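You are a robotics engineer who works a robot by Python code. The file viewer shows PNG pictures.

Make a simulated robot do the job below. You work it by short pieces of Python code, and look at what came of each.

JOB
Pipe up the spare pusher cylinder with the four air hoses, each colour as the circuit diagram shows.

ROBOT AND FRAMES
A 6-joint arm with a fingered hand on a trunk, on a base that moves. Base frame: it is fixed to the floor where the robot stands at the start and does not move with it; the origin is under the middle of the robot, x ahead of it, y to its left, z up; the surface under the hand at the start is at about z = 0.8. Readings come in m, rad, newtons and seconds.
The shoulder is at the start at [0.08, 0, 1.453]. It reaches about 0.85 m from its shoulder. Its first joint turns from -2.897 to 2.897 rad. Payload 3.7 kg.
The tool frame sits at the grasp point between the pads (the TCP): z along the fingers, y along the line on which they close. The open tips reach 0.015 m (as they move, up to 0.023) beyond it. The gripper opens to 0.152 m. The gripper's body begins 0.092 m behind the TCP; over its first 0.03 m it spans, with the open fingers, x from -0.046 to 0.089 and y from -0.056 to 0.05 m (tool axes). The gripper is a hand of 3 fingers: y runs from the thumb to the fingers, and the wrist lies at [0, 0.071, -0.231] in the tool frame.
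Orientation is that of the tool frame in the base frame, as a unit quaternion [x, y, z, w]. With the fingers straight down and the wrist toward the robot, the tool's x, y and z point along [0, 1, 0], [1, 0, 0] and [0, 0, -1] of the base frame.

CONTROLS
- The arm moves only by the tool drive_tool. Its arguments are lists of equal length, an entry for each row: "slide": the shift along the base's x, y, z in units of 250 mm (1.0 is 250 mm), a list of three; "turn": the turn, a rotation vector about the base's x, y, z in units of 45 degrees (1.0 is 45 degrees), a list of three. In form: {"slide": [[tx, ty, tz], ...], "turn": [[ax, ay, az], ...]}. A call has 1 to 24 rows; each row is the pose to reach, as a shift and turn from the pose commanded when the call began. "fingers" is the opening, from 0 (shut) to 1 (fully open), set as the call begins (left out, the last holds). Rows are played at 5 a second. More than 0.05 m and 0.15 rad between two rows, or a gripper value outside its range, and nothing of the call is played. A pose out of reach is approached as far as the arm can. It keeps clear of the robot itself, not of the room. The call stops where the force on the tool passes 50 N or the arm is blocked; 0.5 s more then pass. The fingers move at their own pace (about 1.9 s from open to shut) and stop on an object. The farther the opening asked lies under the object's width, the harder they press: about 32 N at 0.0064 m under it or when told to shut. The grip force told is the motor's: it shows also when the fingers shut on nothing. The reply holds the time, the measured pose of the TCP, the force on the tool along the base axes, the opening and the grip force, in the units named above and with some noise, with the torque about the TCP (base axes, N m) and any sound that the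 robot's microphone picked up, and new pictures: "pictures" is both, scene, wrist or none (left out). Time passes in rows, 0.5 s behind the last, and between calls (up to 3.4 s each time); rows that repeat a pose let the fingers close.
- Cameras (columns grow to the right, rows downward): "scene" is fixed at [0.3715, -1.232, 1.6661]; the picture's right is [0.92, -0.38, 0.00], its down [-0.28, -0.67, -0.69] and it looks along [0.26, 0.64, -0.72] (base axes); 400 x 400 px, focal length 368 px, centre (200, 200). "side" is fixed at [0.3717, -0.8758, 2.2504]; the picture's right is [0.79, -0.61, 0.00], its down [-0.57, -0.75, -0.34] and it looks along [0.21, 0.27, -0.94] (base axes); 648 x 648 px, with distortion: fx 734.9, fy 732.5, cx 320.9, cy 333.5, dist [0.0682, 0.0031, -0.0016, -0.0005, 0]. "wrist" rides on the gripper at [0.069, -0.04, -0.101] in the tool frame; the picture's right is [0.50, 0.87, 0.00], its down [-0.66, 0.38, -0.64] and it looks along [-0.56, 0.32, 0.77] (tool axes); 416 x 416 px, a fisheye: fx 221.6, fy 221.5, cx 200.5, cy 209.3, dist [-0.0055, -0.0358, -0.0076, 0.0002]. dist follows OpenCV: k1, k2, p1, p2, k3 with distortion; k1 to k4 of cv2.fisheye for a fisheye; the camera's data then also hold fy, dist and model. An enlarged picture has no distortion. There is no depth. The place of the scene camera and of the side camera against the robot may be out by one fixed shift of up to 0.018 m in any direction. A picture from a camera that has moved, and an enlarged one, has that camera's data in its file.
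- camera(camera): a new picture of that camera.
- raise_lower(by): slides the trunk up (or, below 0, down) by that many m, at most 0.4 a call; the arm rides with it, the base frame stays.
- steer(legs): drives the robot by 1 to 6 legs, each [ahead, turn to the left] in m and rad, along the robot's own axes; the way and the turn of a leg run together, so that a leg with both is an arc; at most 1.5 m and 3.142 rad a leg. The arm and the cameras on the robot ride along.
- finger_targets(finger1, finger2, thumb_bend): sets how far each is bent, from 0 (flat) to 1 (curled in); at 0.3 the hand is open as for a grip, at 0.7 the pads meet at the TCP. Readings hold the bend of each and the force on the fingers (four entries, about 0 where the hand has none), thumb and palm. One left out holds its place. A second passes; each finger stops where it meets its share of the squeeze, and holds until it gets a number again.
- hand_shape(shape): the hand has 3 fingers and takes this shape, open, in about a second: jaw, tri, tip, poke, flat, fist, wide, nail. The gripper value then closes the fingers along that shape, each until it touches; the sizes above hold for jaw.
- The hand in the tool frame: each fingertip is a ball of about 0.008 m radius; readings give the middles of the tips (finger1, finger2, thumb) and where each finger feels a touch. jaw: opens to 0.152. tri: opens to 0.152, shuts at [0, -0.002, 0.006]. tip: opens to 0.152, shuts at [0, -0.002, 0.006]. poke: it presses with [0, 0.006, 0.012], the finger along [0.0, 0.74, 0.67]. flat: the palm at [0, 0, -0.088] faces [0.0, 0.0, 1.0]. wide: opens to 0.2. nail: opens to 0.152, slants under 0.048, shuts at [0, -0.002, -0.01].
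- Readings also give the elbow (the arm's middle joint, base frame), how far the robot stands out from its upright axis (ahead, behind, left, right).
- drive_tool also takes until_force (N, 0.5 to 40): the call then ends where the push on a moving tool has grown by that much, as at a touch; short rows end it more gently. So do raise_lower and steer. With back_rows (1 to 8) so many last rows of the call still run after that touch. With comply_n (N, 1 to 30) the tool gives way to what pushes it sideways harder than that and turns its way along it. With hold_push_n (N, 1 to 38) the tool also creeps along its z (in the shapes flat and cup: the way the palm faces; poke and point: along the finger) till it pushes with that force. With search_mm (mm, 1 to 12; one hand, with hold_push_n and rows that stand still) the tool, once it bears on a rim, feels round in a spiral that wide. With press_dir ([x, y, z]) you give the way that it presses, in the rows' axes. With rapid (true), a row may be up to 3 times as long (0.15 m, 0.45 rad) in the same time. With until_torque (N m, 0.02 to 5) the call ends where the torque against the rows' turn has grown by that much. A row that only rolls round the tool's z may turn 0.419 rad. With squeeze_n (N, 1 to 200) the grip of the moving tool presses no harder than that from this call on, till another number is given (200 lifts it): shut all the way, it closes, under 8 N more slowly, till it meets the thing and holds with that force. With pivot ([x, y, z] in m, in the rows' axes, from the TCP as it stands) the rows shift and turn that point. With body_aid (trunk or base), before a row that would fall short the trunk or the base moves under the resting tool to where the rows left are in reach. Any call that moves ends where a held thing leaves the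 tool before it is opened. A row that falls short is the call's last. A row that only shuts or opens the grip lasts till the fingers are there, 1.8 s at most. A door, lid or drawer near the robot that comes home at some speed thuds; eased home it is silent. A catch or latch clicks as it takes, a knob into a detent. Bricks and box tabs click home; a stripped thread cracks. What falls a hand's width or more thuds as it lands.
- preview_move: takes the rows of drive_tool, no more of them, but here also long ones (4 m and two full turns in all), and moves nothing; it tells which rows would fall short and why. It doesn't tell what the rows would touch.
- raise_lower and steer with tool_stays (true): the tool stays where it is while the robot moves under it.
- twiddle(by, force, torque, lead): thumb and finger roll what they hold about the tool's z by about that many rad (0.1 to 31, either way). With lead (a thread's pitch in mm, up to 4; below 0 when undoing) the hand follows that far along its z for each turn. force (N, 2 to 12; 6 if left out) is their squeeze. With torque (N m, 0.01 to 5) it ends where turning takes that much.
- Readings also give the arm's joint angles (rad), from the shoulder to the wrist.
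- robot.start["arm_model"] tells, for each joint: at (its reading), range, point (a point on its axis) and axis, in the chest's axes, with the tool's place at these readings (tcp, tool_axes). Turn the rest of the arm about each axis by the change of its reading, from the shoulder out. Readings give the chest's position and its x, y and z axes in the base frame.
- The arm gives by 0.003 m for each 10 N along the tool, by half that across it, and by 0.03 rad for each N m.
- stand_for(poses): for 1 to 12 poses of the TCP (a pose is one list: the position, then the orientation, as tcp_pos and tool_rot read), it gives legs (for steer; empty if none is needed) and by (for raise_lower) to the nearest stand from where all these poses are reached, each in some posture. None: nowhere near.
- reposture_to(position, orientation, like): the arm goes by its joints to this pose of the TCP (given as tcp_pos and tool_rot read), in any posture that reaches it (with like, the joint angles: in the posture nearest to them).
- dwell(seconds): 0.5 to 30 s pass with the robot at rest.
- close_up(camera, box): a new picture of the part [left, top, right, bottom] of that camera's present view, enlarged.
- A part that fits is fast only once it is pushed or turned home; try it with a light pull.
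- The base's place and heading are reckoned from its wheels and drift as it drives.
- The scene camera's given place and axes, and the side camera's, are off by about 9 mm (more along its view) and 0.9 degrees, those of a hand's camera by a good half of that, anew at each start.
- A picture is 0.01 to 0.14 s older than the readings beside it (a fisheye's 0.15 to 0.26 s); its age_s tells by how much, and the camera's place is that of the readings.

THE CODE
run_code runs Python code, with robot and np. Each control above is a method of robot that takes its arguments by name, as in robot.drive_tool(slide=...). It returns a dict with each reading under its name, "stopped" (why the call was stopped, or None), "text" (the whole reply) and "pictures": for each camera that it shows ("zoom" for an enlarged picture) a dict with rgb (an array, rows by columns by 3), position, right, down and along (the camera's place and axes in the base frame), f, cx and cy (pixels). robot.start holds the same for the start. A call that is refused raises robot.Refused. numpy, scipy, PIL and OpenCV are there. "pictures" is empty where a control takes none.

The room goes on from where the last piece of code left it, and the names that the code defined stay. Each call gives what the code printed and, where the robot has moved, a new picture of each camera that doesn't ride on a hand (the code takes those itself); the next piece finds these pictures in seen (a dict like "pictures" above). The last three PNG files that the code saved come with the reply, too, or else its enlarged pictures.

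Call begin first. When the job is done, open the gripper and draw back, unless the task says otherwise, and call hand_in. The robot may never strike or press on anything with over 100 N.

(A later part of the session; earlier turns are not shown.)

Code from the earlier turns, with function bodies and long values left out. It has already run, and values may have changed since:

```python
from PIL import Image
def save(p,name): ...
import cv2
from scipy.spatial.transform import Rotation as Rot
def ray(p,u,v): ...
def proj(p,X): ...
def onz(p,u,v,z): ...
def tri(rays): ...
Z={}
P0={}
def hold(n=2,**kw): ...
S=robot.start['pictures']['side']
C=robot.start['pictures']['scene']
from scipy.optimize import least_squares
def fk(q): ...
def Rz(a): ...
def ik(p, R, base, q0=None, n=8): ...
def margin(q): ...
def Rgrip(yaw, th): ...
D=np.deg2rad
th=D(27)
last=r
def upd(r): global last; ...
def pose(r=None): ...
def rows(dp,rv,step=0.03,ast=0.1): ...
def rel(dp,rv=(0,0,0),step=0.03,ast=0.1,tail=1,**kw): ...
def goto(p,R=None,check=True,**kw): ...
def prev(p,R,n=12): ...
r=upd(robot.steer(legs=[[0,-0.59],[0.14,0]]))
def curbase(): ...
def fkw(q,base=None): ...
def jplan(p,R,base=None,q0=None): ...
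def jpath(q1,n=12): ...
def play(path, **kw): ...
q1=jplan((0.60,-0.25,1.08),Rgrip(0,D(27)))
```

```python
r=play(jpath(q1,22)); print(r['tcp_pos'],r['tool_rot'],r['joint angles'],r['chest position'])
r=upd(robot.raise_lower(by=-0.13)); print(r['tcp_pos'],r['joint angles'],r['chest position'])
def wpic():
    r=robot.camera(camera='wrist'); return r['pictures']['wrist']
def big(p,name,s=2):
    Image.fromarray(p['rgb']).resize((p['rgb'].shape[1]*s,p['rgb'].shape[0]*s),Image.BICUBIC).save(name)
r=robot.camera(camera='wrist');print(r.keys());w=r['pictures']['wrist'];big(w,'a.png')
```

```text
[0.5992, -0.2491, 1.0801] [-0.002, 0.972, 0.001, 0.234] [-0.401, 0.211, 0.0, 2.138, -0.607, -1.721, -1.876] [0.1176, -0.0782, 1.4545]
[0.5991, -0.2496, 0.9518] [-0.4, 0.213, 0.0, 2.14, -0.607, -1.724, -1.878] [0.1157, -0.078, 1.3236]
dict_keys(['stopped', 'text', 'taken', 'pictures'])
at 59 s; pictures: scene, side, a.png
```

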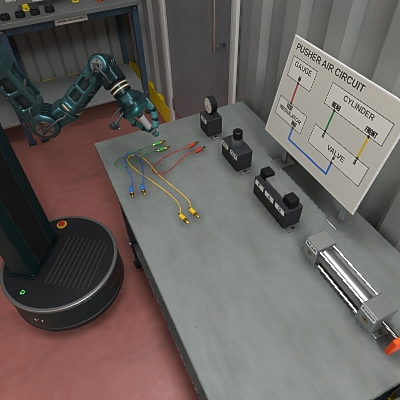

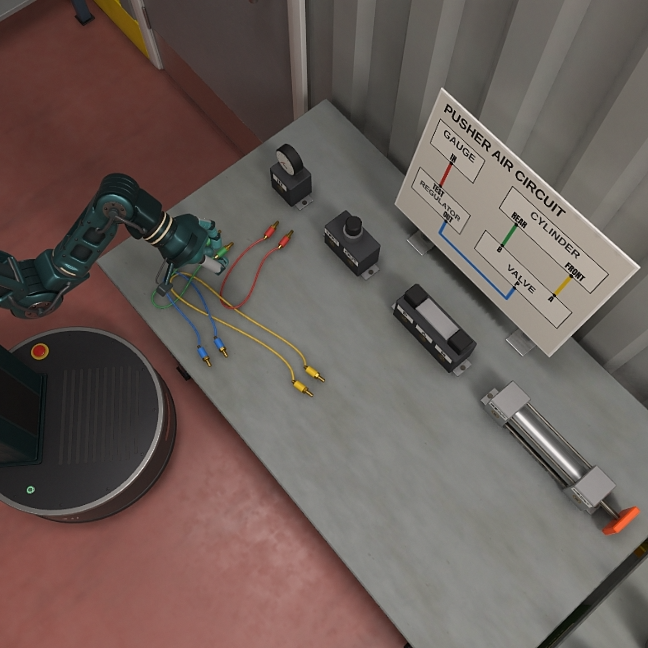

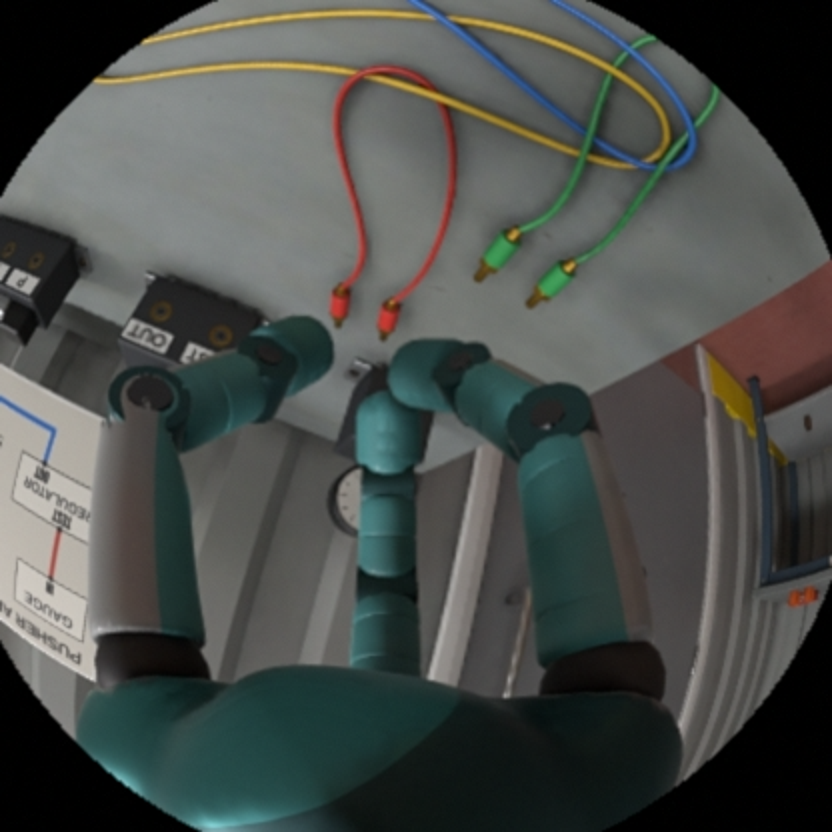

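```python
w0=robot.start['pictures']['wrist']; _p,_R=pose(robot.start)
Rcam_t=np.array([[0.5,0.866,0],[-0.6634,0.383,-0.6428],[-0.5567,0.3214,0.766]]).T
print(_R.T@np.array([w0['right'],w0['down'],w0['along']]).T, _R.T@(w0['position']-_p))
def wzoom(X,half=35,w=None):
    w=w or wpic()
    u,v=proj(w,X)[0]
    u=int(np.clip(round(u),half,416-half));v=int(np.clip(round(v),half,416-half))
    z=robot.close_up(camera='wrist',box=[u-half,v-half,u+half,v+half])['pictures']['zoom']
    z['w']={a:b for a,b in w.items() if a!='rgb'}; z['tcp']=np.array(last['tcp_pos']); z['q']=list(last['tool_rot'])
    return z
def tile(ps,name,cols=3,s=1):
    ims=[p['rgb'] if isinstance(p,dict) else p for p in ps]
    h=max(i.shape[0] for i in ims);wd=max(i.shape[1] for i in ims)
    n=int(np.ceil(len(ims)/cols));out=np.zeros((n*h,min(cols,len(ims))*wd,3),np.uint8)
    for k,i in enumerate(ims): out[k//cols*h:k//cols*h+i.shape[0],k%cols*wd:k%cols*wd+i.shape[1]]=i
    if s!=1: out=cv2.resize(out,None,fx=s,fy=s,interpolation=cv2.INTER_CUBIC)
    Image.fromarray(out).save(name)
r=goto((0.72,-0.32,0.90),Rgrip(0,D(27)),fingers=0.45); print(r['elbow'],r['joint angles'])
upd(hold(3))
w=wpic();big(w,'a.png')
zs=[wzoom(P0[k],w=w) for k in ['OUT','TEST','IN','redtip1']]
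tile(zs,'b.png',2)
print({a:b for a,b in zs[0].items() if a!='rgb'})
```

```text
[[ 0.4989 -0.6636 -0.5576]
 [ 0.8667  0.3823  0.3204]
 [ 0.0005 -0.643   0.7659]] [ 0.069  -0.0409 -0.1015]
[0.3708, -0.1791, 1.0427] [-0.297, 0.503, 0.0, 1.44, -0.564, -1.337, -1.726]
{'position': array([ 0.6125, -0.3613,  0.9591]), 'right': array([-0.4445,  0.8664, -0.2274]), 'down': array([0.3005, 0.3833, 0.8733]), 'along': array([ 0.8439,  0.3198, -0.4308]), 'f': 1001.6, 'cx': 676.9, 'cy': 386.5, 'age_s': 0.169, 'w': {'position': array([ 0.6125, -0.3613,  0.9591]), 'right': array([-0.4445,  0.8664, -0.2274]), 'down': array([0.3005, 0.3833, 0.8733]), 'along': array([ 0.8439,  0.3198, -0.4308]), 'f': 221.6, 'cx': 200.5, 'cy': 209.3, 'fy': 221.5, 'dist': array([-0.0055, -0.0358, -0.0076,  0.0002]), 'model': 'fisheye', 'age_s': 0.169}, 'tcp': array([ 0.7198, -0.3213,  0.8987]), 'q': [0.001, 0.972, -0.001, 0.233]}
at 61 s; pictures: scene, side, a.png, b.png
```

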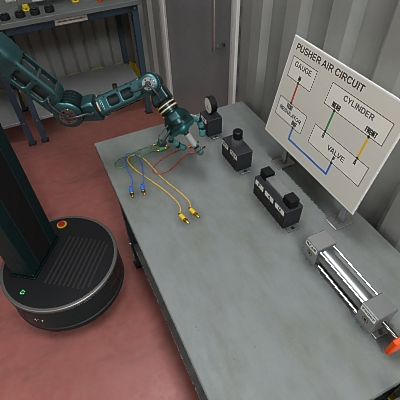

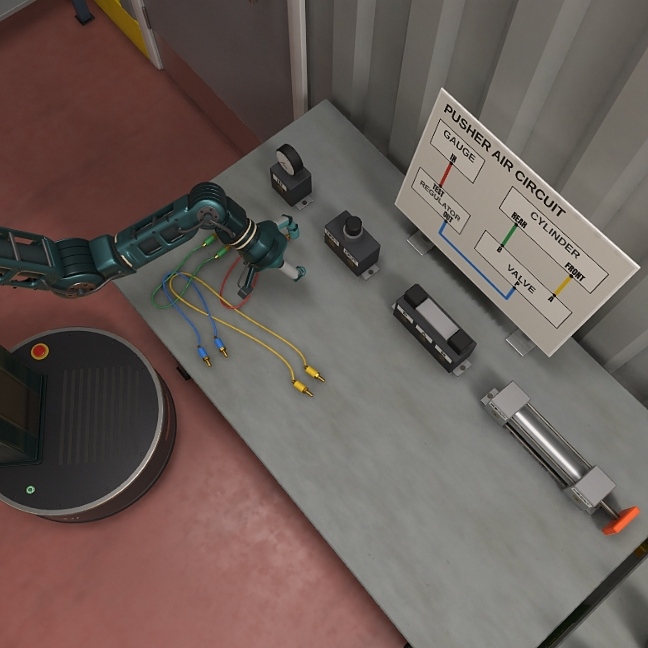

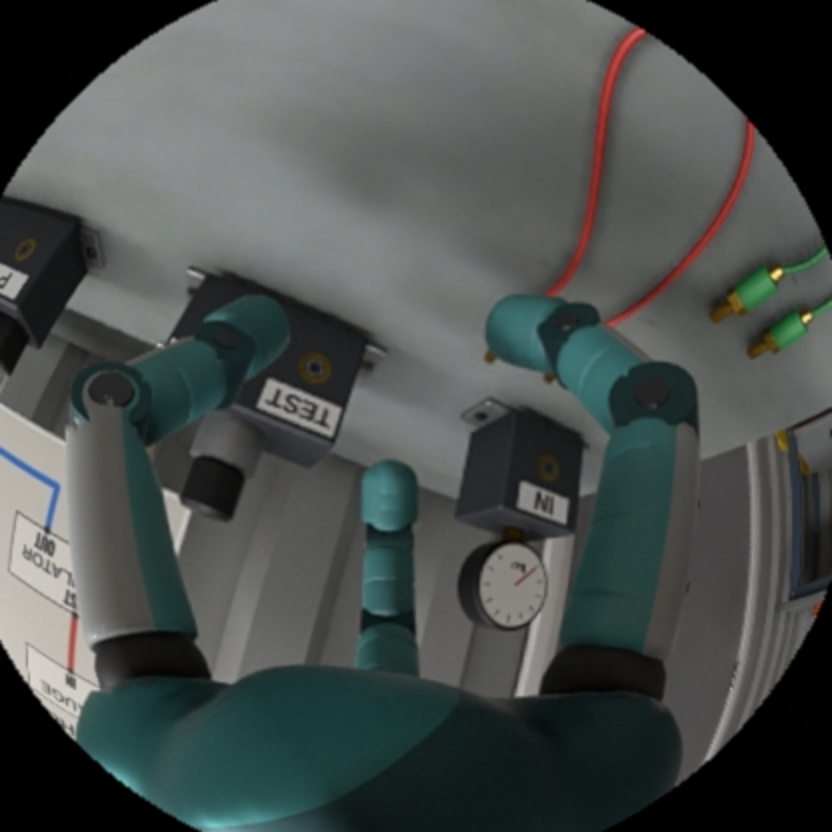

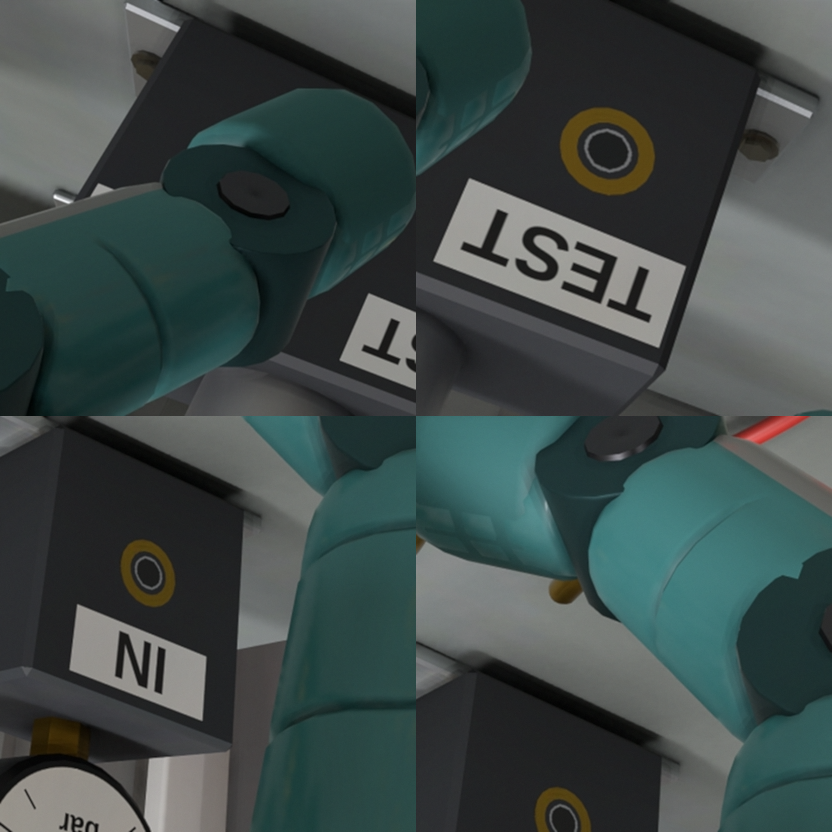

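```python
def ring(z,dbg=None):
    im=cv2.GaussianBlur(z['rgb'],(0,0),1.0).astype(float)
    s=(im[...,0]+im[...,1])/2-im[...,2]
    rr=im[...,0]-im[...,2]
    m0=(rr>18)&(s>14)&(im[...,0]>=im[...,1])&(im[...,1]>0.55*im[...,0])
    cs,h=cv2.findContours(m0.astype(np.uint8),cv2.RETR_CCOMP,cv2.CHAIN_APPROX_NONE)
    best=None
    for i,c in enumerate(cs):
        if h[0][i][3]!=-1 or len(c)<40: continue
        ch=[j for j in range(len(cs)) if h[0][j][3]==i]
        if not ch: continue
        j=max(ch,key=lambda j:cv2.contourArea(cs[j]))
        a,b=cv2.contourArea(c),cv2.contourArea(cs[j])
        if not(0.15<b/a<0.6) or len(cs[j])<10: continue
        e=cv2.fitEllipse(c);e2=cv2.fitEllipse(cs[j])
        if abs(np.pi*e[1][0]*e[1][1]/4/a-1)>0.05 or np.hypot(*(np.array(e[0])-e2[0]))>2.0: continue
        d=np.hypot(e[0][0]-z['rgb'].shape[1]/2,e[0][1]-z['rgb'].shape[0]/2)
        if best is None or d<best[0]: best=(d,(np.array(e[0])+e2[0])/2+0.5,max(e[1]))
    return None if best is None else best[1:]
print([ring(z) for z in zs])
G={k:np.array(P0[k]) for k in ['IN','TEST','OUT','P','A','B','REAR','FRONT']}
for k in G: G[k][2]=0.84; G[k][1]+=0.005
OBS=[]
def observe(names,store=OBS,half=35):
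    upd(hold(2)); w=wpic(); out=[]
    for k in names:
        u,v=proj(w,G[k])[0]
        if np.hypot(u-200,v-209)>190 or (G[k]-w['position'])@w['along']<0.02: continue
        z=wzoom(G[k],half,w); g=ring(z)
        if g is not None:
            z['uv']=g[0];z['dia']=g[1];z['k']=k;store.append(z);out.append(k)
    return out
views=[((0.70,-0.32,0.92),0,27),((0.70,-0.40,0.92),0,27),((0.70,-0.22,0.92),0,27),((0.70,-0.12,0.92),0,27),((0.68,-0.20,0.92),-25,27),((0.68,-0.30,0.92),-25,35),((0.66,-0.34,0.96),15,20),((0.68,-0.42,0.92),20,35),((0.62,-0.36,0.90),0,35)]
for p,yw,t in views:
    R=Rgrip(D(yw),D(t)); 
    q=jplan(p,R)
    if q is None or margin(q)<0.1: print('skip',p); continue
    r=goto(p,R,fingers=0.9)
    print(p,observe(['IN','TEST','OUT','P','A']),r['elbow'])
tile(OBS[:20],'a.png',5,0.5)
```

```text
[None, (array([191.6248, 151.1616]), 98.52252960205078), (array([147.9934, 157.2037]), 70.48152923583984), None]
(0.7, -0.32, 0.92) ['IN', 'TEST', 'OUT'] [0.3597, -0.1758, 1.0367]
(0.7, -0.4, 0.92) ['IN', 'TEST', 'OUT', 'P', 'A'] [0.3684, -0.2176, 1.0542]
goto err [-0.0029  0.0018  0.0004] 0.003 [-0.522, 0.41, 0.0, 1.681, -0.667, -1.578, -1.648]
(0.7, -0.22, 0.92) ['IN', 'OUT'] [0.3508, -0.1328, 1.0261]
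goto err [ 0.0026 -0.0006 -0.0026] 0.009 [-0.757, 0.429, 0.0, 1.642, -0.775, -1.686, -1.482]
(0.7, -0.12, 0.92) ['IN', 'TEST'] [0.3517, -0.0935, 1.029]
(0.68, -0.2, 0.92) ['IN', 'TEST', 'OUT', 'P', 'A'] [0.3672, -0.1063, 1.0339]
goto err [-0.0007  0.0021  0.0006] 0.01 [-0.445, 0.393, 0.0, 1.653, -0.841, -1.653, -1.3]
(0.68, -0.3, 0.92) ['IN', 'TEST', 'OUT', 'P', 'A'] [0.3435, -0.1424, 1.0204]
goto err [ 0.0017 -0.0025 -0.0001] 0.008 [-0.159, 0.496, 0.0, 1.745, -0.332, -1.539, -2.241]
(0.66, -0.34, 0.96) ['IN', 'TEST', 'OUT'] [0.3614, -0.203, 1.0379]
(0.68, -0.42, 0.92) ['IN', 'TEST', 'OUT', 'P'] [0.3312, -0.2383, 1.0381]
(0.62, -0.36, 0.9) ['IN', 'TEST', 'OUT', 'P', 'A'] [0.2695, -0.1694, 0.9959]
at 79 s; pictures: scene, side, a.png
```

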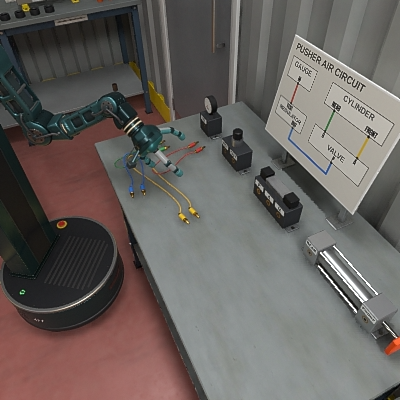

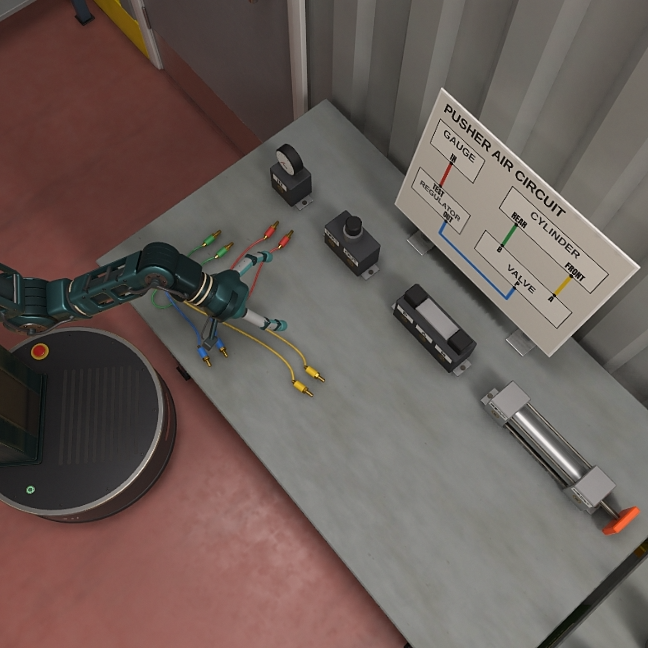

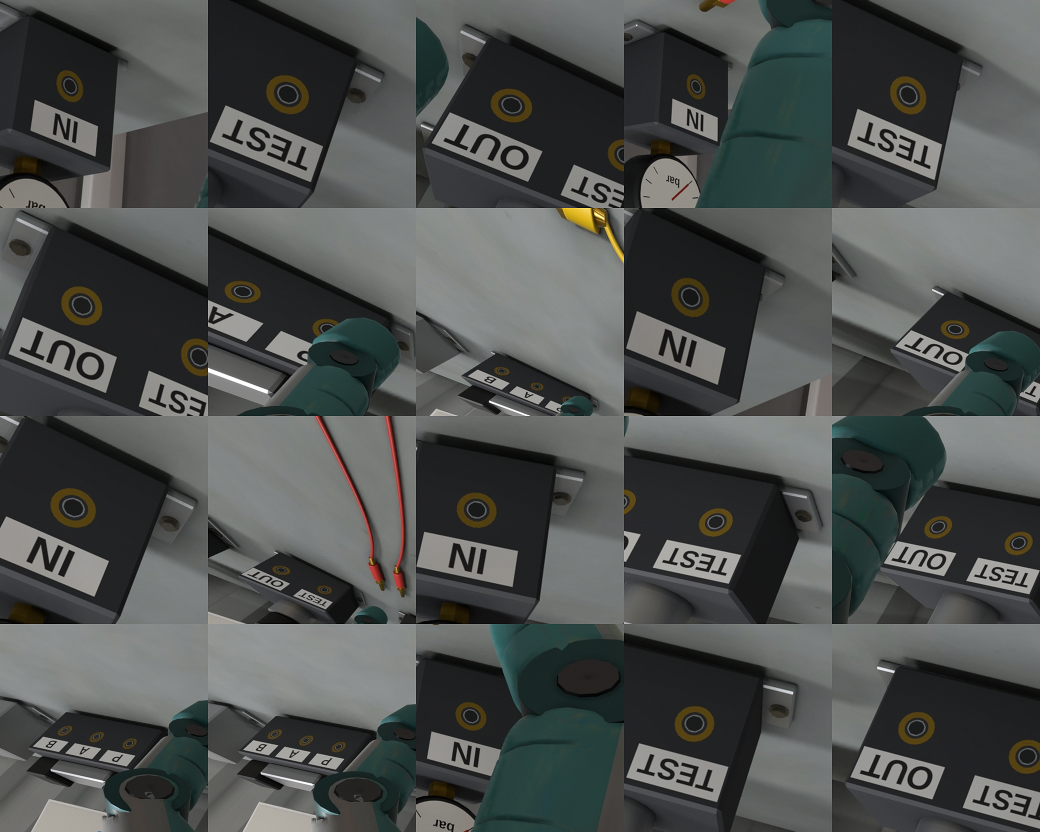

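```python
HE=np.zeros(6)
def corr(z,he=None):
    he=HE if he is None else he
    Rc=np.array([z['right'],z['down'],z['along']]).T
    R2=Rc@Rot.from_rotvec(he[:3]).as_matrix()
    o={k:v for k,v in z.items() if k not in('right','down','along','position')}
    o.update(position=z['position']+Rc@he[3:6],right=R2[:,0],down=R2[:,1],along=R2[:,2]);return o
def perp(z,X,he=None):
    c=corr(z,he);o,d=ray(c,*z['uv']);v=X-o;v=v-d*(v@d)
    return np.array([v@c['right'],v@c['down'],v@c['along']])
def bundle(obs,names,fithe=True):
    def f(x):
        he=x[:6] if fithe else HE
        res=[perp(z,x[6+3*names.index(z['k']):9+3*names.index(z['k'])],he)*0.25/np.linalg.norm(G[z['k']]-z['position']) for z in obs]
        return np.r_[np.concatenate(res)/0.0005,x[:3]/0.01,x[3:6]/0.004]
    x0=np.r_[HE,np.concatenate([G[k] for k in names])]
    s=least_squares(f,x0,loss='soft_l1')
    cov=np.linalg.inv(s.jac.T@s.jac)
    return s.x,np.sqrt(np.diag(cov)),s.fun[:-6].reshape(-1,3)*0.5
names=['IN','TEST','OUT','P','A']
x,sd,res=bundle(OBS,names)
good=[z for z,e in zip(OBS,res) if np.linalg.norm(e)<4]
print(len(OBS),len(good))
x,sd,res=bundle(good,names)
print('he',x[:6],sd[:6])
for i,k in enumerate(names): print(k,x[6+3*i:9+3*i],sd[6+3*i:9+3*i])
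for z,e in zip(good,res): print(z['k'],z['tcp'],np.round(e,2), round(z['dia']/z['f']*((G[z['k']]-z['position'])@z['along']),4))
```

```text
34 28
he [-0.0012 -0.0036  0.0019  0.003  -0.0015 -0.0046] [0.0038 0.0042 0.0026 0.0017 0.0028 0.0014]
IN [ 0.8197 -0.166   0.8393] [0.0014 0.0012 0.0031]
TEST [ 0.8269 -0.3356  0.839 ] [0.0009 0.0013 0.0031]
OUT [ 0.8293 -0.3954  0.8392] [0.001  0.0012 0.003 ]
P [ 0.8389 -0.6138  0.839 ] [0.0023 0.0014 0.0032]
A [ 0.8004 -0.6165  0.8556] [116506.2347 156247.7624  51742.4646]
IN [ 0.7006 -0.3186  0.9204] [-0.18  0.6   0.02] 0.0195
TEST [ 0.7006 -0.3186  0.9204] [-0.11  0.38  0.04] 0.0195
OUT [ 0.7006 -0.3186  0.9204] [-0.23  0.27 -0.03] 0.0208
IN [ 0.7003 -0.4007  0.9211] [-0.13 -0.02  0.07] 0.0199
TEST [ 0.7003 -0.4007  0.9211] [-0.09 -0.26 -0.01] 0.0191
OUT [ 0.7003 -0.4007  0.9211] [-0.06 -0.16 -0.03] 0.0192
P [ 0.7003 -0.4007  0.9211] [ 0.11 -0.1   0.06] 0.0275
IN [ 0.697  -0.2185  0.9202] [ 0.33 -0.28 -0.03] 0.0192
OUT [ 0.697  -0.2185  0.9202] [ 0.27 -0.27  0.11] 0.0246
IN [ 0.7026 -0.1206  0.9175] [-0.05  0.55  0.11] 0.0205
IN [ 0.6792 -0.2005  0.9209] [-0.72 -0.14  0.11] 0.0191
TEST [ 0.6792 -0.2005  0.9209] [-0.37 -0.05 -0.15] 0.0196
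OUT [ 0.6792 -0.2005  0.9209] [-0.37  0.01 -0.2 ] 0.0201
P [ 0.6792 -0.2005  0.9209] [-0.07  0.25 -0.01] 0.0215
IN [ 0.6796 -0.2985  0.9213] [ 0.39 -0.3  -0.2 ] 0.0204
TEST [ 0.6796 -0.2985  0.9213] [0.82 0.21 0.06] 0.0188
OUT [ 0.6796 -0.2985  0.9213] [0.62 0.31 0.2 ] 0.019
A [ 0.6796 -0.2985  0.9213] [0. 0. 0.] 0.0199
IN [ 0.6617 -0.3424  0.9597] [-0.06 -0.42  0.03] 0.0194
TEST [ 0.6617 -0.3424  0.9597] [ 0.06 -0.68 -0.1 ] 0.0205
OUT [ 0.6617 -0.3424  0.9597] [ 0.09 -0.75 -0.17] 0.022
IN [ 0.6804 -0.4201  0.9183] [-0.11  0.24  0.01] 0.0194
TEST [ 0.6804 -0.4201  0.9183] [-0.13  0.06 -0.  ] 0.0195
OUT [ 0.6804 -0.4201  0.9183] [-0.11  0.15  0.01] 0.0201
P [ 0.6804 -0.4201  0.9183] [-0.02 -0.03 -0.06] 0.0413
IN [ 0.619  -0.3591  0.8987] [ 0.17 -0.   -0.04] 0.0195
TEST [ 0.619  -0.3591  0.8987] [0.22 0.05 0.03] 0.0193
OUT [ 0.619  -0.3591  0.8987] [0.08 0.11 0.04] 0.0201
at 79 s; pictures: none, as the robot has not moved
```

```python
HE=x[:6].copy()
for i,k in enumerate(names[:3]): G[k]=x[6+3*i:9+3*i].copy()
G['A']=x[15:18].copy()
u=np.array([0.0428,-1,0]);u/=np.linalg.norm(u)
G['P']=G['A']-0.055*u;G['B']=G['A']+0.055*u;G['REAR']=G['A']+0.204*u;G['FRONT']=G['A']+0.41*u
OBS=[z for z in good if z['k'] in ('IN','TEST','OUT')]
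def Rx(a): return Rot.from_rotvec([a,0,0]).as_matrix()
def observe(names,store=None,half=30):
    store=OBS if store is None else store
    upd(hold(2)); w=wpic(); out=[]
    for k in names:
        u,v=proj(corr(w),G[k])[0]
        if np.hypot(u-200,v-209)>170 or (G[k]-w['position'])@w['along']<0.02: continue
        z=wzoom(G[k],half,w); g=ring(z)
        if g is not None:
            z['uv']=g[0];z['dia']=g[1];z['k']=k
            if np.linalg.norm(perp(z,G[k]))<0.022: store.append(z);out.append(k)
    return out
views=[((0.66,-0.36,0.94),0,27,25),((0.70,-0.28,0.94),0,27,30),((0.68,-0.44,0.94),0,25,20),((0.68,-0.44,0.94),0,25,-20),((0.68,-0.30,0.94),0,25,-25),((0.68,-0.24,0.96),0,8,-15),((0.70,-0.34,0.94),0,5,0)]
for p,yw,t,ro in views:
    R=Rx(D(ro))@Rgrip(D(yw),D(t)); 
    q=jplan(p,R)
    if q is None or margin(q)<0.1: print('skip',p); continue
    r=goto(p,R,fingers=0.9)
    print(p,observe(['IN','TEST','OUT','P','A']),r['elbow'])
names=[k for k in G if sum(z['k']==k for z in OBS)>=2]
x,sd,res=bundle([z for z in OBS if z['k'] in names],names)
print('he',x[:6],sd[:6],'rms',res.std())
for i,k in enumerate(names): print(k,x[6+3*i:9+3*i],sd[6+3*i:9+3*i])
```

```text
goto err [-0.0009  0.0015  0.0024] 0.003 [0.024, 0.564, 0.0, 1.545, -0.042, -1.641, -1.934]
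(0.66, -0.36, 0.94) ['IN', 'TEST', 'OUT'] [0.3578, -0.2408, 1.055]
goto err [-0.0013 -0.0015 -0.0007] 0.003 [-0.131, 0.567, 0.0, 1.52, -0.044, -1.67, -1.763]
(0.7, -0.28, 0.94) ['IN', 'TEST'] [0.3726, -0.2149, 1.0544]
goto err [0.0019 0.002  0.0008] 0.006 [0.094, 0.749, 0.0, 1.196, -0.077, -1.438, -2.037]
(0.68, -0.44, 0.94) ['IN', 'TEST', 'OUT'] [0.38, -0.2842, 1.0982]
goto err [ 0.0002 -0.0022  0.0008] 0.005 [-0.159, 0.475, 0.0, 1.522, -0.77, -1.154, -1.911]
(0.68, -0.44, 0.94) ['TEST', 'OUT', 'P', 'A'] [0.3531, -0.2017, 1.0369]
goto err [-0.0013  0.0016  0.0008] 0.004 [-0.525, 0.349, 0.0, 1.681, -1.058, -1.395, -1.728]
(0.68, -0.3, 0.94) ['IN', 'TEST', 'OUT'] [0.3332, -0.13, 1.0139]
(0.68, -0.24, 0.96) ['IN', 'TEST'] [0.4034, -0.1154, 1.0577]
(0.7, -0.34, 0.94) ['IN', 'TEST', 'OUT'] [0.4364, -0.1965, 1.1046]
he [-0.0029 -0.0027 -0.0008  0.0041  0.0011 -0.0051] [0.0037 0.0036 0.0021 0.0014 0.0014 0.0007] rms 0.3771248507464885
IN [ 0.8189 -0.1641  0.8421] [0.001  0.0008 0.0007]
TEST [ 0.8266 -0.3335  0.8419] [0.0009 0.0007 0.0007]
OUT [ 0.8296 -0.3932  0.842 ] [0.0009 0.0007 0.0007]
at 94 s; pictures: scene, side, 178_zoom.png, 179_zoom.png, 180_zoom.png
```

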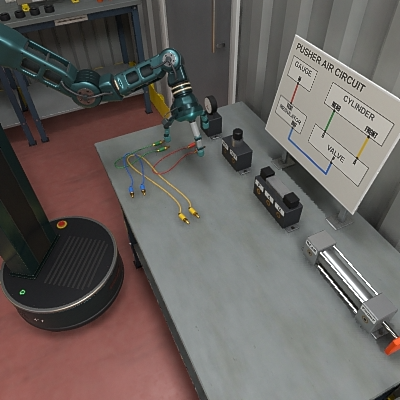

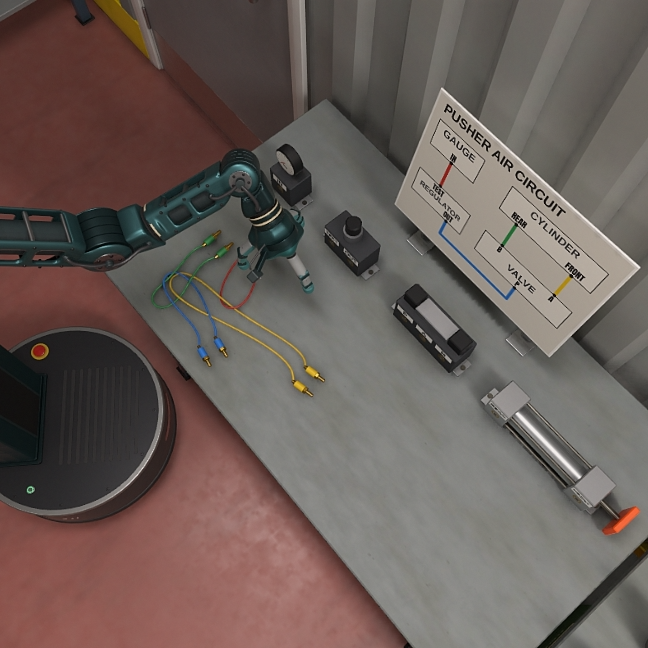

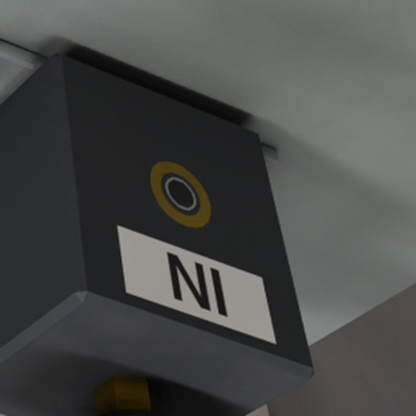

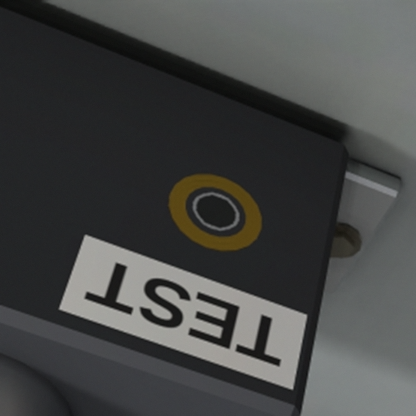

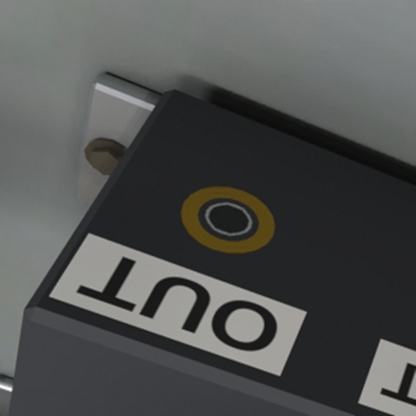

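```python
HE=x[:6].copy()
for i,k in enumerate(names): G[k]=x[6+3*i:9+3*i].copy()
YAW=D(2.67); N=np.array([np.cos(YAW),np.sin(YAW),0]); L=np.array([-N[1],N[0],0]); UP=np.array([0,0,1.])
def onplane(p,u,v,X,n):
    o,d=ray(p,u,v); return o+d*((X-o)@n)/(d@n)
zi,zt,zo=OBS[-3:]
for uv in [(78,293),(311,373),(55,54),(258,133),(118,226),(276,344)]: print('IN',onplane(corr(zi),*uv,G['IN'],N)-G['IN'])
for uv in [(28,308),(172,90)]: print('OUT',onplane(corr(zo),*uv,G['OUT'],N)-G['OUT'])
TH=D(25)
goto((0.70,-0.36,0.88),Rgrip(YAW,TH),fingers=0.25)
r=upd(robot.finger_targets(finger1=0.69,finger2=0.69,thumb_bend=0.57))
goto((0.70,-0.36,0.83),Rgrip(YAW,TH))
r=rel((0,0,-0.03),step=0.002,until_force=2.0)
print(r['text'])
r=upd(robot.dwell(seconds=1));print(r['tcp_pos'],r['mean force'],r['fingertips'])
def tips(r=None):
    r=r or last;p,R=pose(r);return np.array(r['fingertips'])@R.T+p
print(tips())
save(robot.close_up(camera='scene',box=[160,130,230,200])['pictures']['zoom'],'a.png')
big(wpic(),'b.png')
rel((0,0,0.06))
```

```text
IN [ 0.0017 -0.0356  0.0393]
IN [-0.0015  0.0315  0.0396]
IN [ 0.0016 -0.0347 -0.0312]
IN [-0.0015  0.033  -0.0321]
IN [ 0.001  -0.0214  0.0169]
IN [-0.001   0.0221  0.0348]
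OUT [ 0.0011 -0.0236  0.0387]
OUT [ 0.0011 -0.023  -0.0315]
goto err [ 0.0001 -0.0014  0.0015] 0.005 [-0.19, 0.497, 0.0, 1.398, -0.483, -1.253, -1.852]
STOPPED: stopped in row 9: the force on the tool changed by as much as was asked; the commanded pose now lies on the row's line, as far along as the tool got
time: 99.7
tcp_pos: [0.7013, -0.3601, 0.8201]
tool_rot: [-0.023, 0.976, 0.001, 0.219]
ft_force: [2.2, -0.7, 4.4]
ft_torque: [-0.05, -0.01, -0.01]
opening: 0.0257
gripper_force: 1.8
shape: fingers
bend: [0.69, 0.69, 0.57]
finger forces: [4.0, 0.1, 0.0, 0.1, 0.1, 0.0]
fingertips: [[0.0086, 0.0051, 0.0072], [-0.0092, 0.0053, 0.0066], [0.0, -0.035, 0.0069]]
touch: [[0.0094, -0.0008, 0.0155], -, -]
joint angles: [-0.197, 0.475, 0.0, 1.19, -0.55, -1.045, -1.717]
elbow: [0.3543, -0.193, 1.0391]
joints allow a turn about the tool's z of: [1.571, -0.873]
trunk travel left (down, up): [-0.685, 0.155]
robot x, y, heading: [0.1182, -0.0802, -0.586]
stands out: [0.682, 0.268, 0.304, 0.304]
chest position: [0.1156, -0.0771, 1.3237]
chest axes: [[0.8335, -0.5525, 0.0003], [0.5525, 0.8335, 0.0001], [-0.0003, 0.0, 1.0]]
stopped in row 9: the force on the tool changed by as much as was asked; the commanded pose now lies on the row's line, as far along as the tool got
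[0.701, -0.3599, 0.8176] [-0.03, -0.03, 3.66] [[0.004, 0.0019, 0.0057], [-0.0102, 0.0055, 0.0058], [0.0, -0.035, 0.0069]]
[[ 0.6997 -0.3581  0.8107]
 [ 0.7124 -0.3539  0.8166]
 [ 0.7056 -0.3948  0.8116]]
at 102 s; pictures: scene, side, a.png, b.png
```

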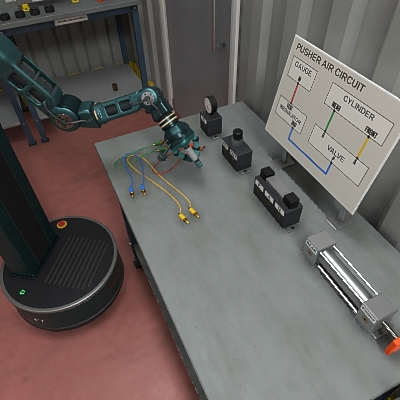

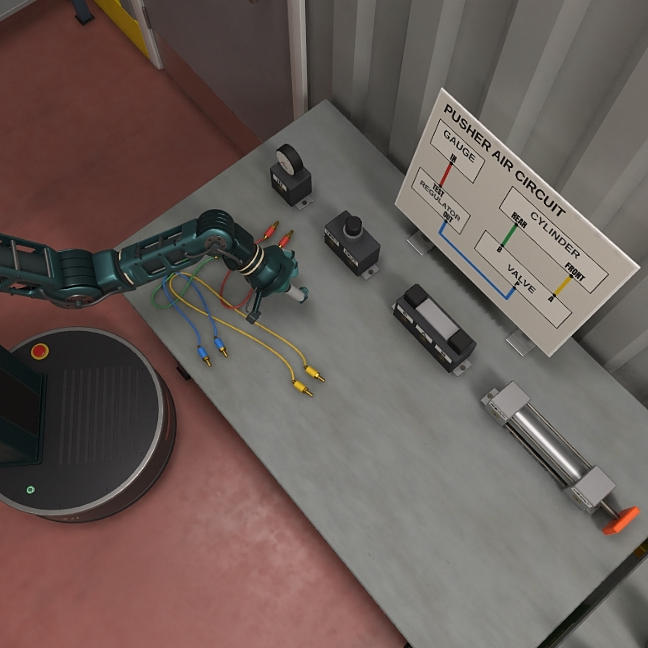

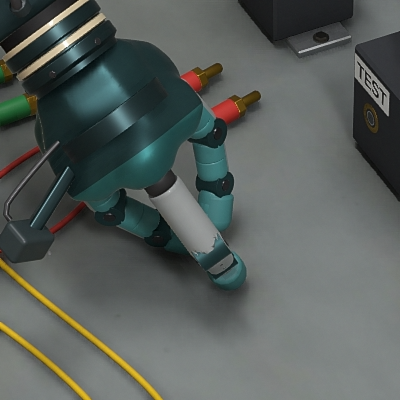

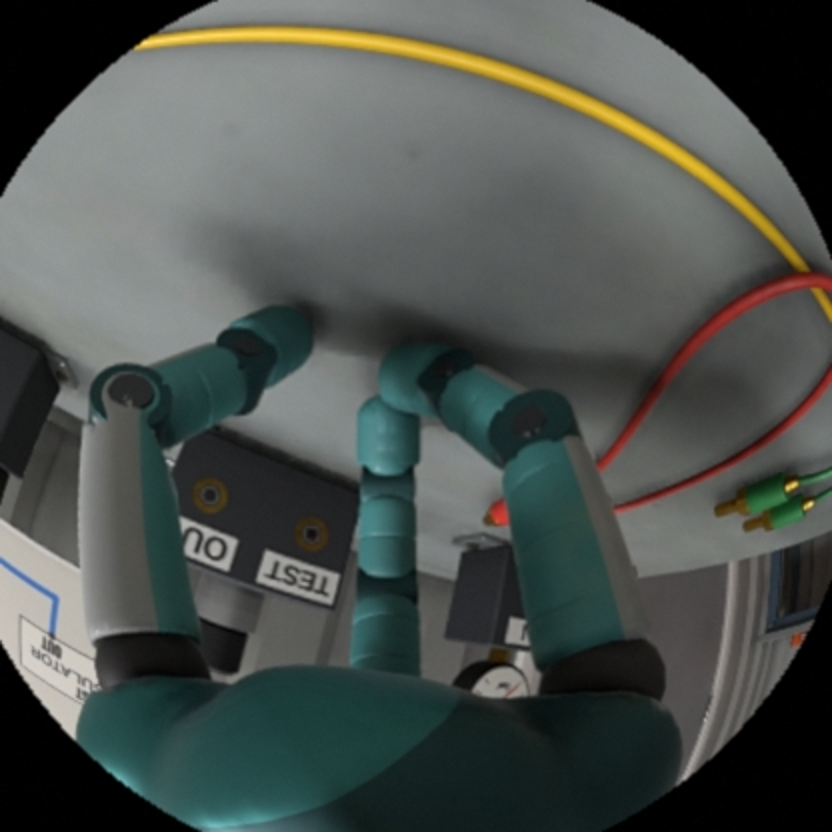

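```python
ZT=0.802
def wtool(w=None):
    # wrist camera (corrected) expressed in the tool frame
    Rn=np.array([[0.4989,0.8667,0.0005],[-0.6636,0.3823,-0.643],[-0.5576,0.3204,0.7659]])
    return Rn
w=wpic();cw=corr(w);p,R=pose()
print('cam in tool',R.T@(w['position']-p),R.T@(cw['position']-p)); print(R.T@np.array([w['right'],w['down'],w['along']]).T)
for n,uv in dict(mid=(246/2,343/2),kn=(128/2,390/2)).items():
    print(n,R.T@(onplane(cw,*uv,p+R[:,0]*0.009,R[:,0])-p))
print(proj(cw,tips())*2)
TH=D(34)
r=goto((0.735,-0.235,0.875),Rgrip(D(10),TH),fingers=0.5);upd(hold(3))
w=wpic();big(w,'a.png')
zr=[wzoom(np.array(X),40,w) for X in [(0.75,-0.215,0.81),(0.762,-0.252,0.81)]]
tile(zr,'b.png',2,1.5)
```

```text
cam in tool [ 0.0695 -0.0401 -0.1035] [ 0.0736 -0.0378 -0.1081]
[[ 0.4976 -0.6645 -0.5576]
 [ 0.8675  0.3805  0.3204]
 [-0.0007 -0.6432  0.7657]]
mid [ 0.009  -0.045  -0.0172]
kn [ 0.009  -0.0625 -0.0477]
[[418.7204 372.9445]
 [390.4545 409.6113]
 [289.3051 338.2551]]
at 104 s; pictures: scene, side, a.png, b.png
```

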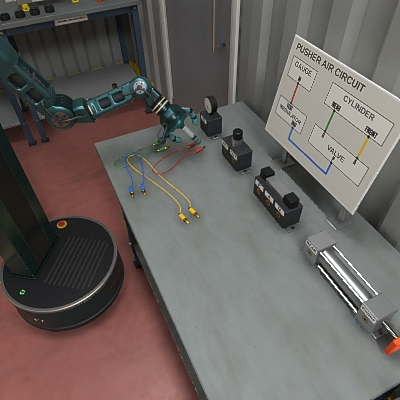

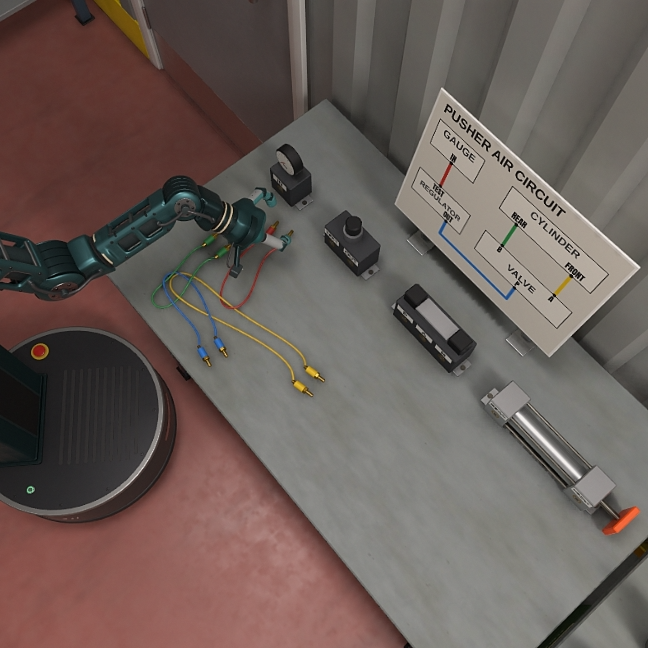

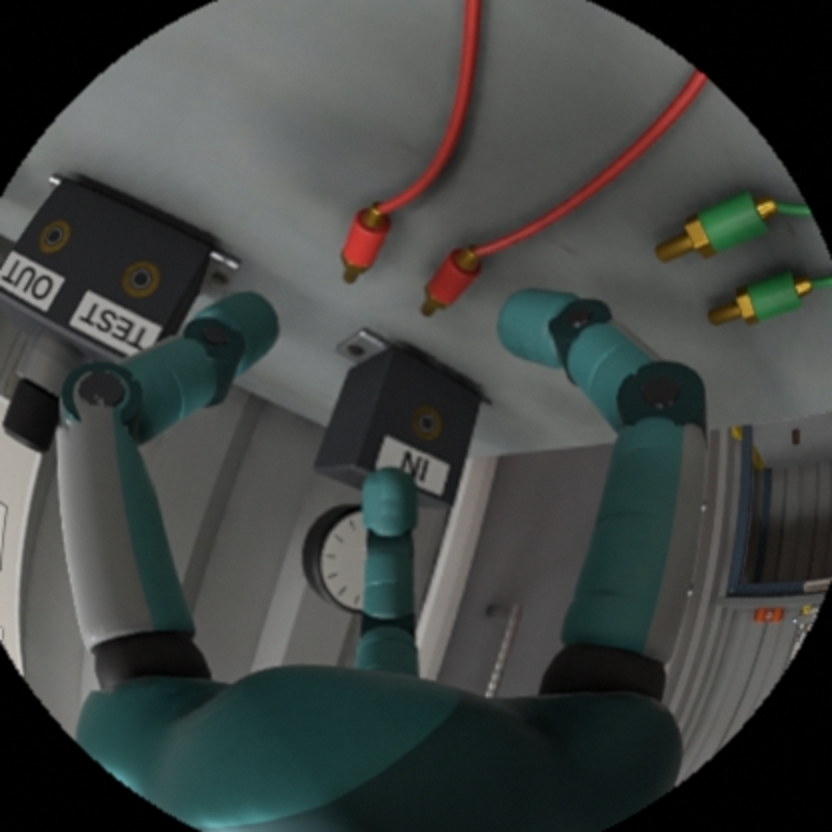

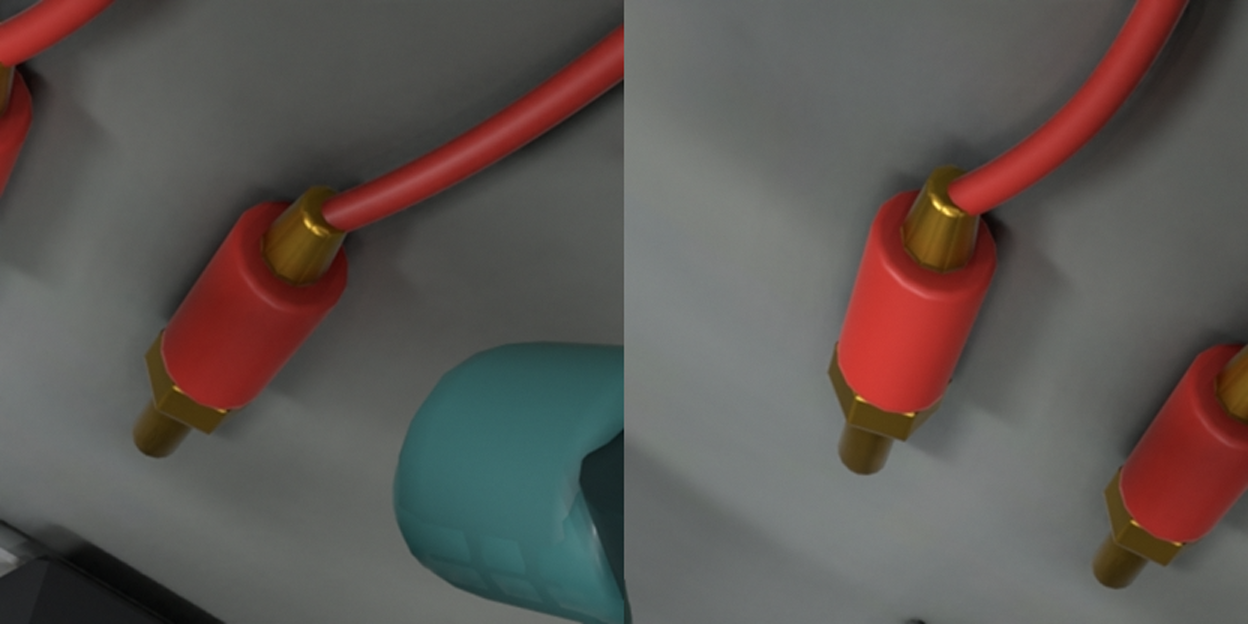

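```python
za=ZT+0.008
for z,(b,t) in zip(zr,[((322,207),(155,440)),((323,188),(239,457))]):
    c=corr(z);B_=onz(c,b[0]/1.5,b[1]/1.5,za);T_=onz(c,t[0]/1.5,t[1]/1.5,za)
    print(B_,T_,np.linalg.norm(T_-B_),np.rad2deg(np.arctan2(*(T_-B_)[1::-1])))
zy=robot.close_up(camera='side',box=[280,355,334,409])['pictures']['zoom'];print(zy['f']);save(zy,'a.png')
zg=wzoom(np.array([0.635,-0.19,0.81]),45);tile([zg],'b.png',1,2)
```

```text
[ 0.727  -0.2257  0.81  ] [ 0.7766 -0.2089  0.81  ] 0.052363640671898186 18.665954780395733
[ 0.7388 -0.2627  0.81  ] [ 0.788  -0.2462  0.81  ] 0.05183272635873151 18.577300785077963
8792.2
at 104 s; pictures: a.png, b.png
```

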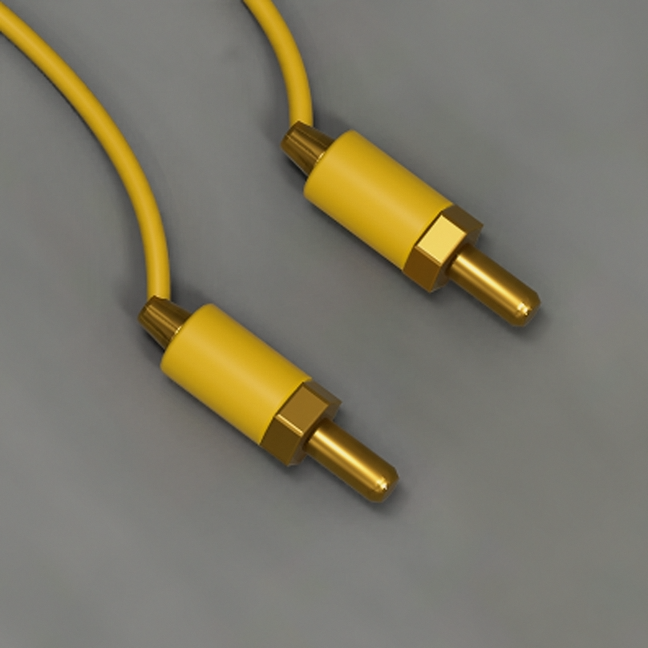

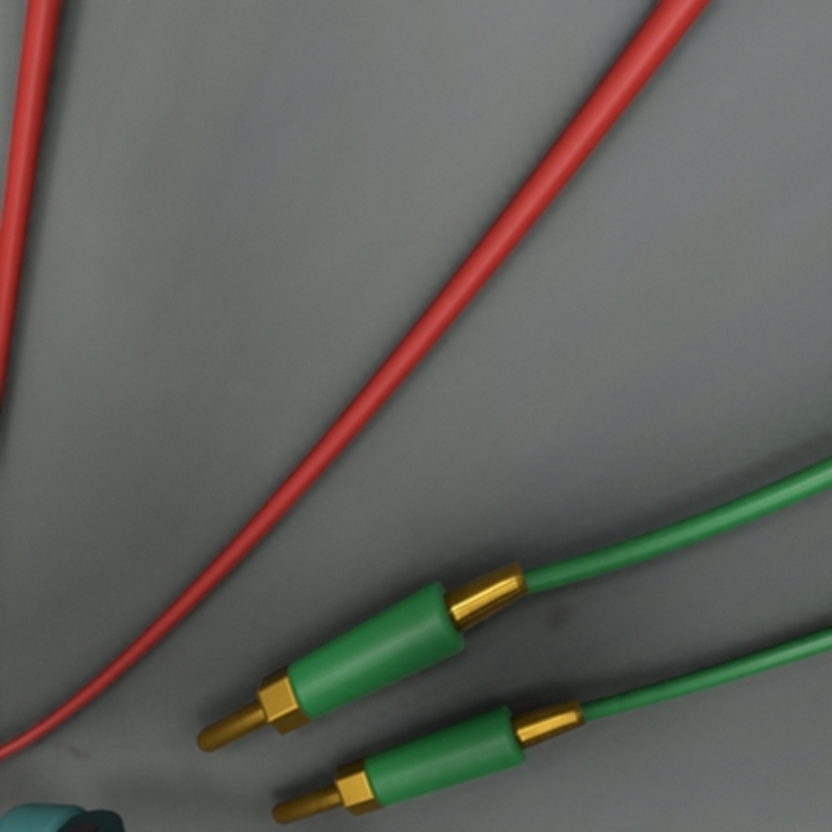

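```python
TH=D(30); RS=0.0073
def settle(p,R,tol=0.0006,it=3,**kw):
    goto(p,R,check=False,tail=2,**kw)
    for i in range(it):
        if last['stopped']: break
        p1,R1=pose()
        if np.linalg.norm(p1-p)<tol and np.linalg.norm(Rot.from_matrix(R@R1.T).as_rotvec())<0.008: break
        goto(p,R,check=False,tail=2,**kw)
    return last
def dirv(y): return np.array([np.cos(y),np.sin(y),0])
def plugpts(T,a):
    # T tip, a axis; returns list of circles (center, radius)
    return [(T,0.002),(T-a*0.0015,0.0033),(T-a*0.016,0.0033),(T-a*0.0225,RS),(T-a*0.0445,RS),(T-a*0.053,0.003)]
def circ(c,r,a,n=24):
    e1=np.cross(a,[0.01,0.02,1]);e1/=np.linalg.norm(e1);e2=np.cross(a,e1);t=np.linspace(0,2*np.pi,n,endpoint=False)
    return c+r*(np.outer(np.cos(t),e1)+np.outer(np.sin(t),e2))
def overlay(cam,T,a,s=2,extra=()):
    im=cv2.resize(cam['rgb'],None,fx=s,fy=s,interpolation=cv2.INTER_CUBIC).copy()
    for c,r_ in plugpts(T,a):
        cv2.polylines(im,[np.round((proj(cam,circ(c,r_,a))*s-0.5)*8).astype(np.int32)],True,(255,255,255),1,cv2.LINE_AA,3)
    for X in extra:
        u,v=proj(cam,X)[0]*s-0.5;cv2.drawMarker(im,(int(round(u)),int(round(v))),(0,255,255),cv2.MARKER_CROSS,12,1)
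    return im
yw=D(18.6);a=dirv(yw);Bend=np.array([0.7388,-0.2627,ZT+RS]);T=Bend+a*0.053
Cs=T-a*0.0335
def griptcp(Cs,yaw,yo=-0.0135,back=0.001,dz=0.0,th=None):
    th=TH if th is None else th
    R=Rgrip(yaw,th);p=Cs-dirv(yaw)*back-R@np.array([0,yo,0.006])
    p[2]=ZT+0.0086+dz-(R@np.array([0.008,0.0045,0.006]))[2]
    return p,R
p,R=griptcp(Cs,yw,dz=0.025)
hold(4,fingers=0.25);upd(robot.finger_targets(finger1=0.695,finger2=0.695,thumb_bend=0.555))
settle(p,R);print(last['tcp_pos'],p,tips())
z=wzoom(Cs,45);Image.fromarray(overlay(corr(z),T,a,2,tips())).save('a.png')
```

```text
[0.7494, -0.2458, 0.8456] [ 0.7492 -0.245   0.8448] [[ 0.7433 -0.2426  0.8362]
 [ 0.758  -0.2376  0.8453]
 [ 0.764  -0.2789  0.8405]]
at 110 s; pictures: scene, side, a.png
```

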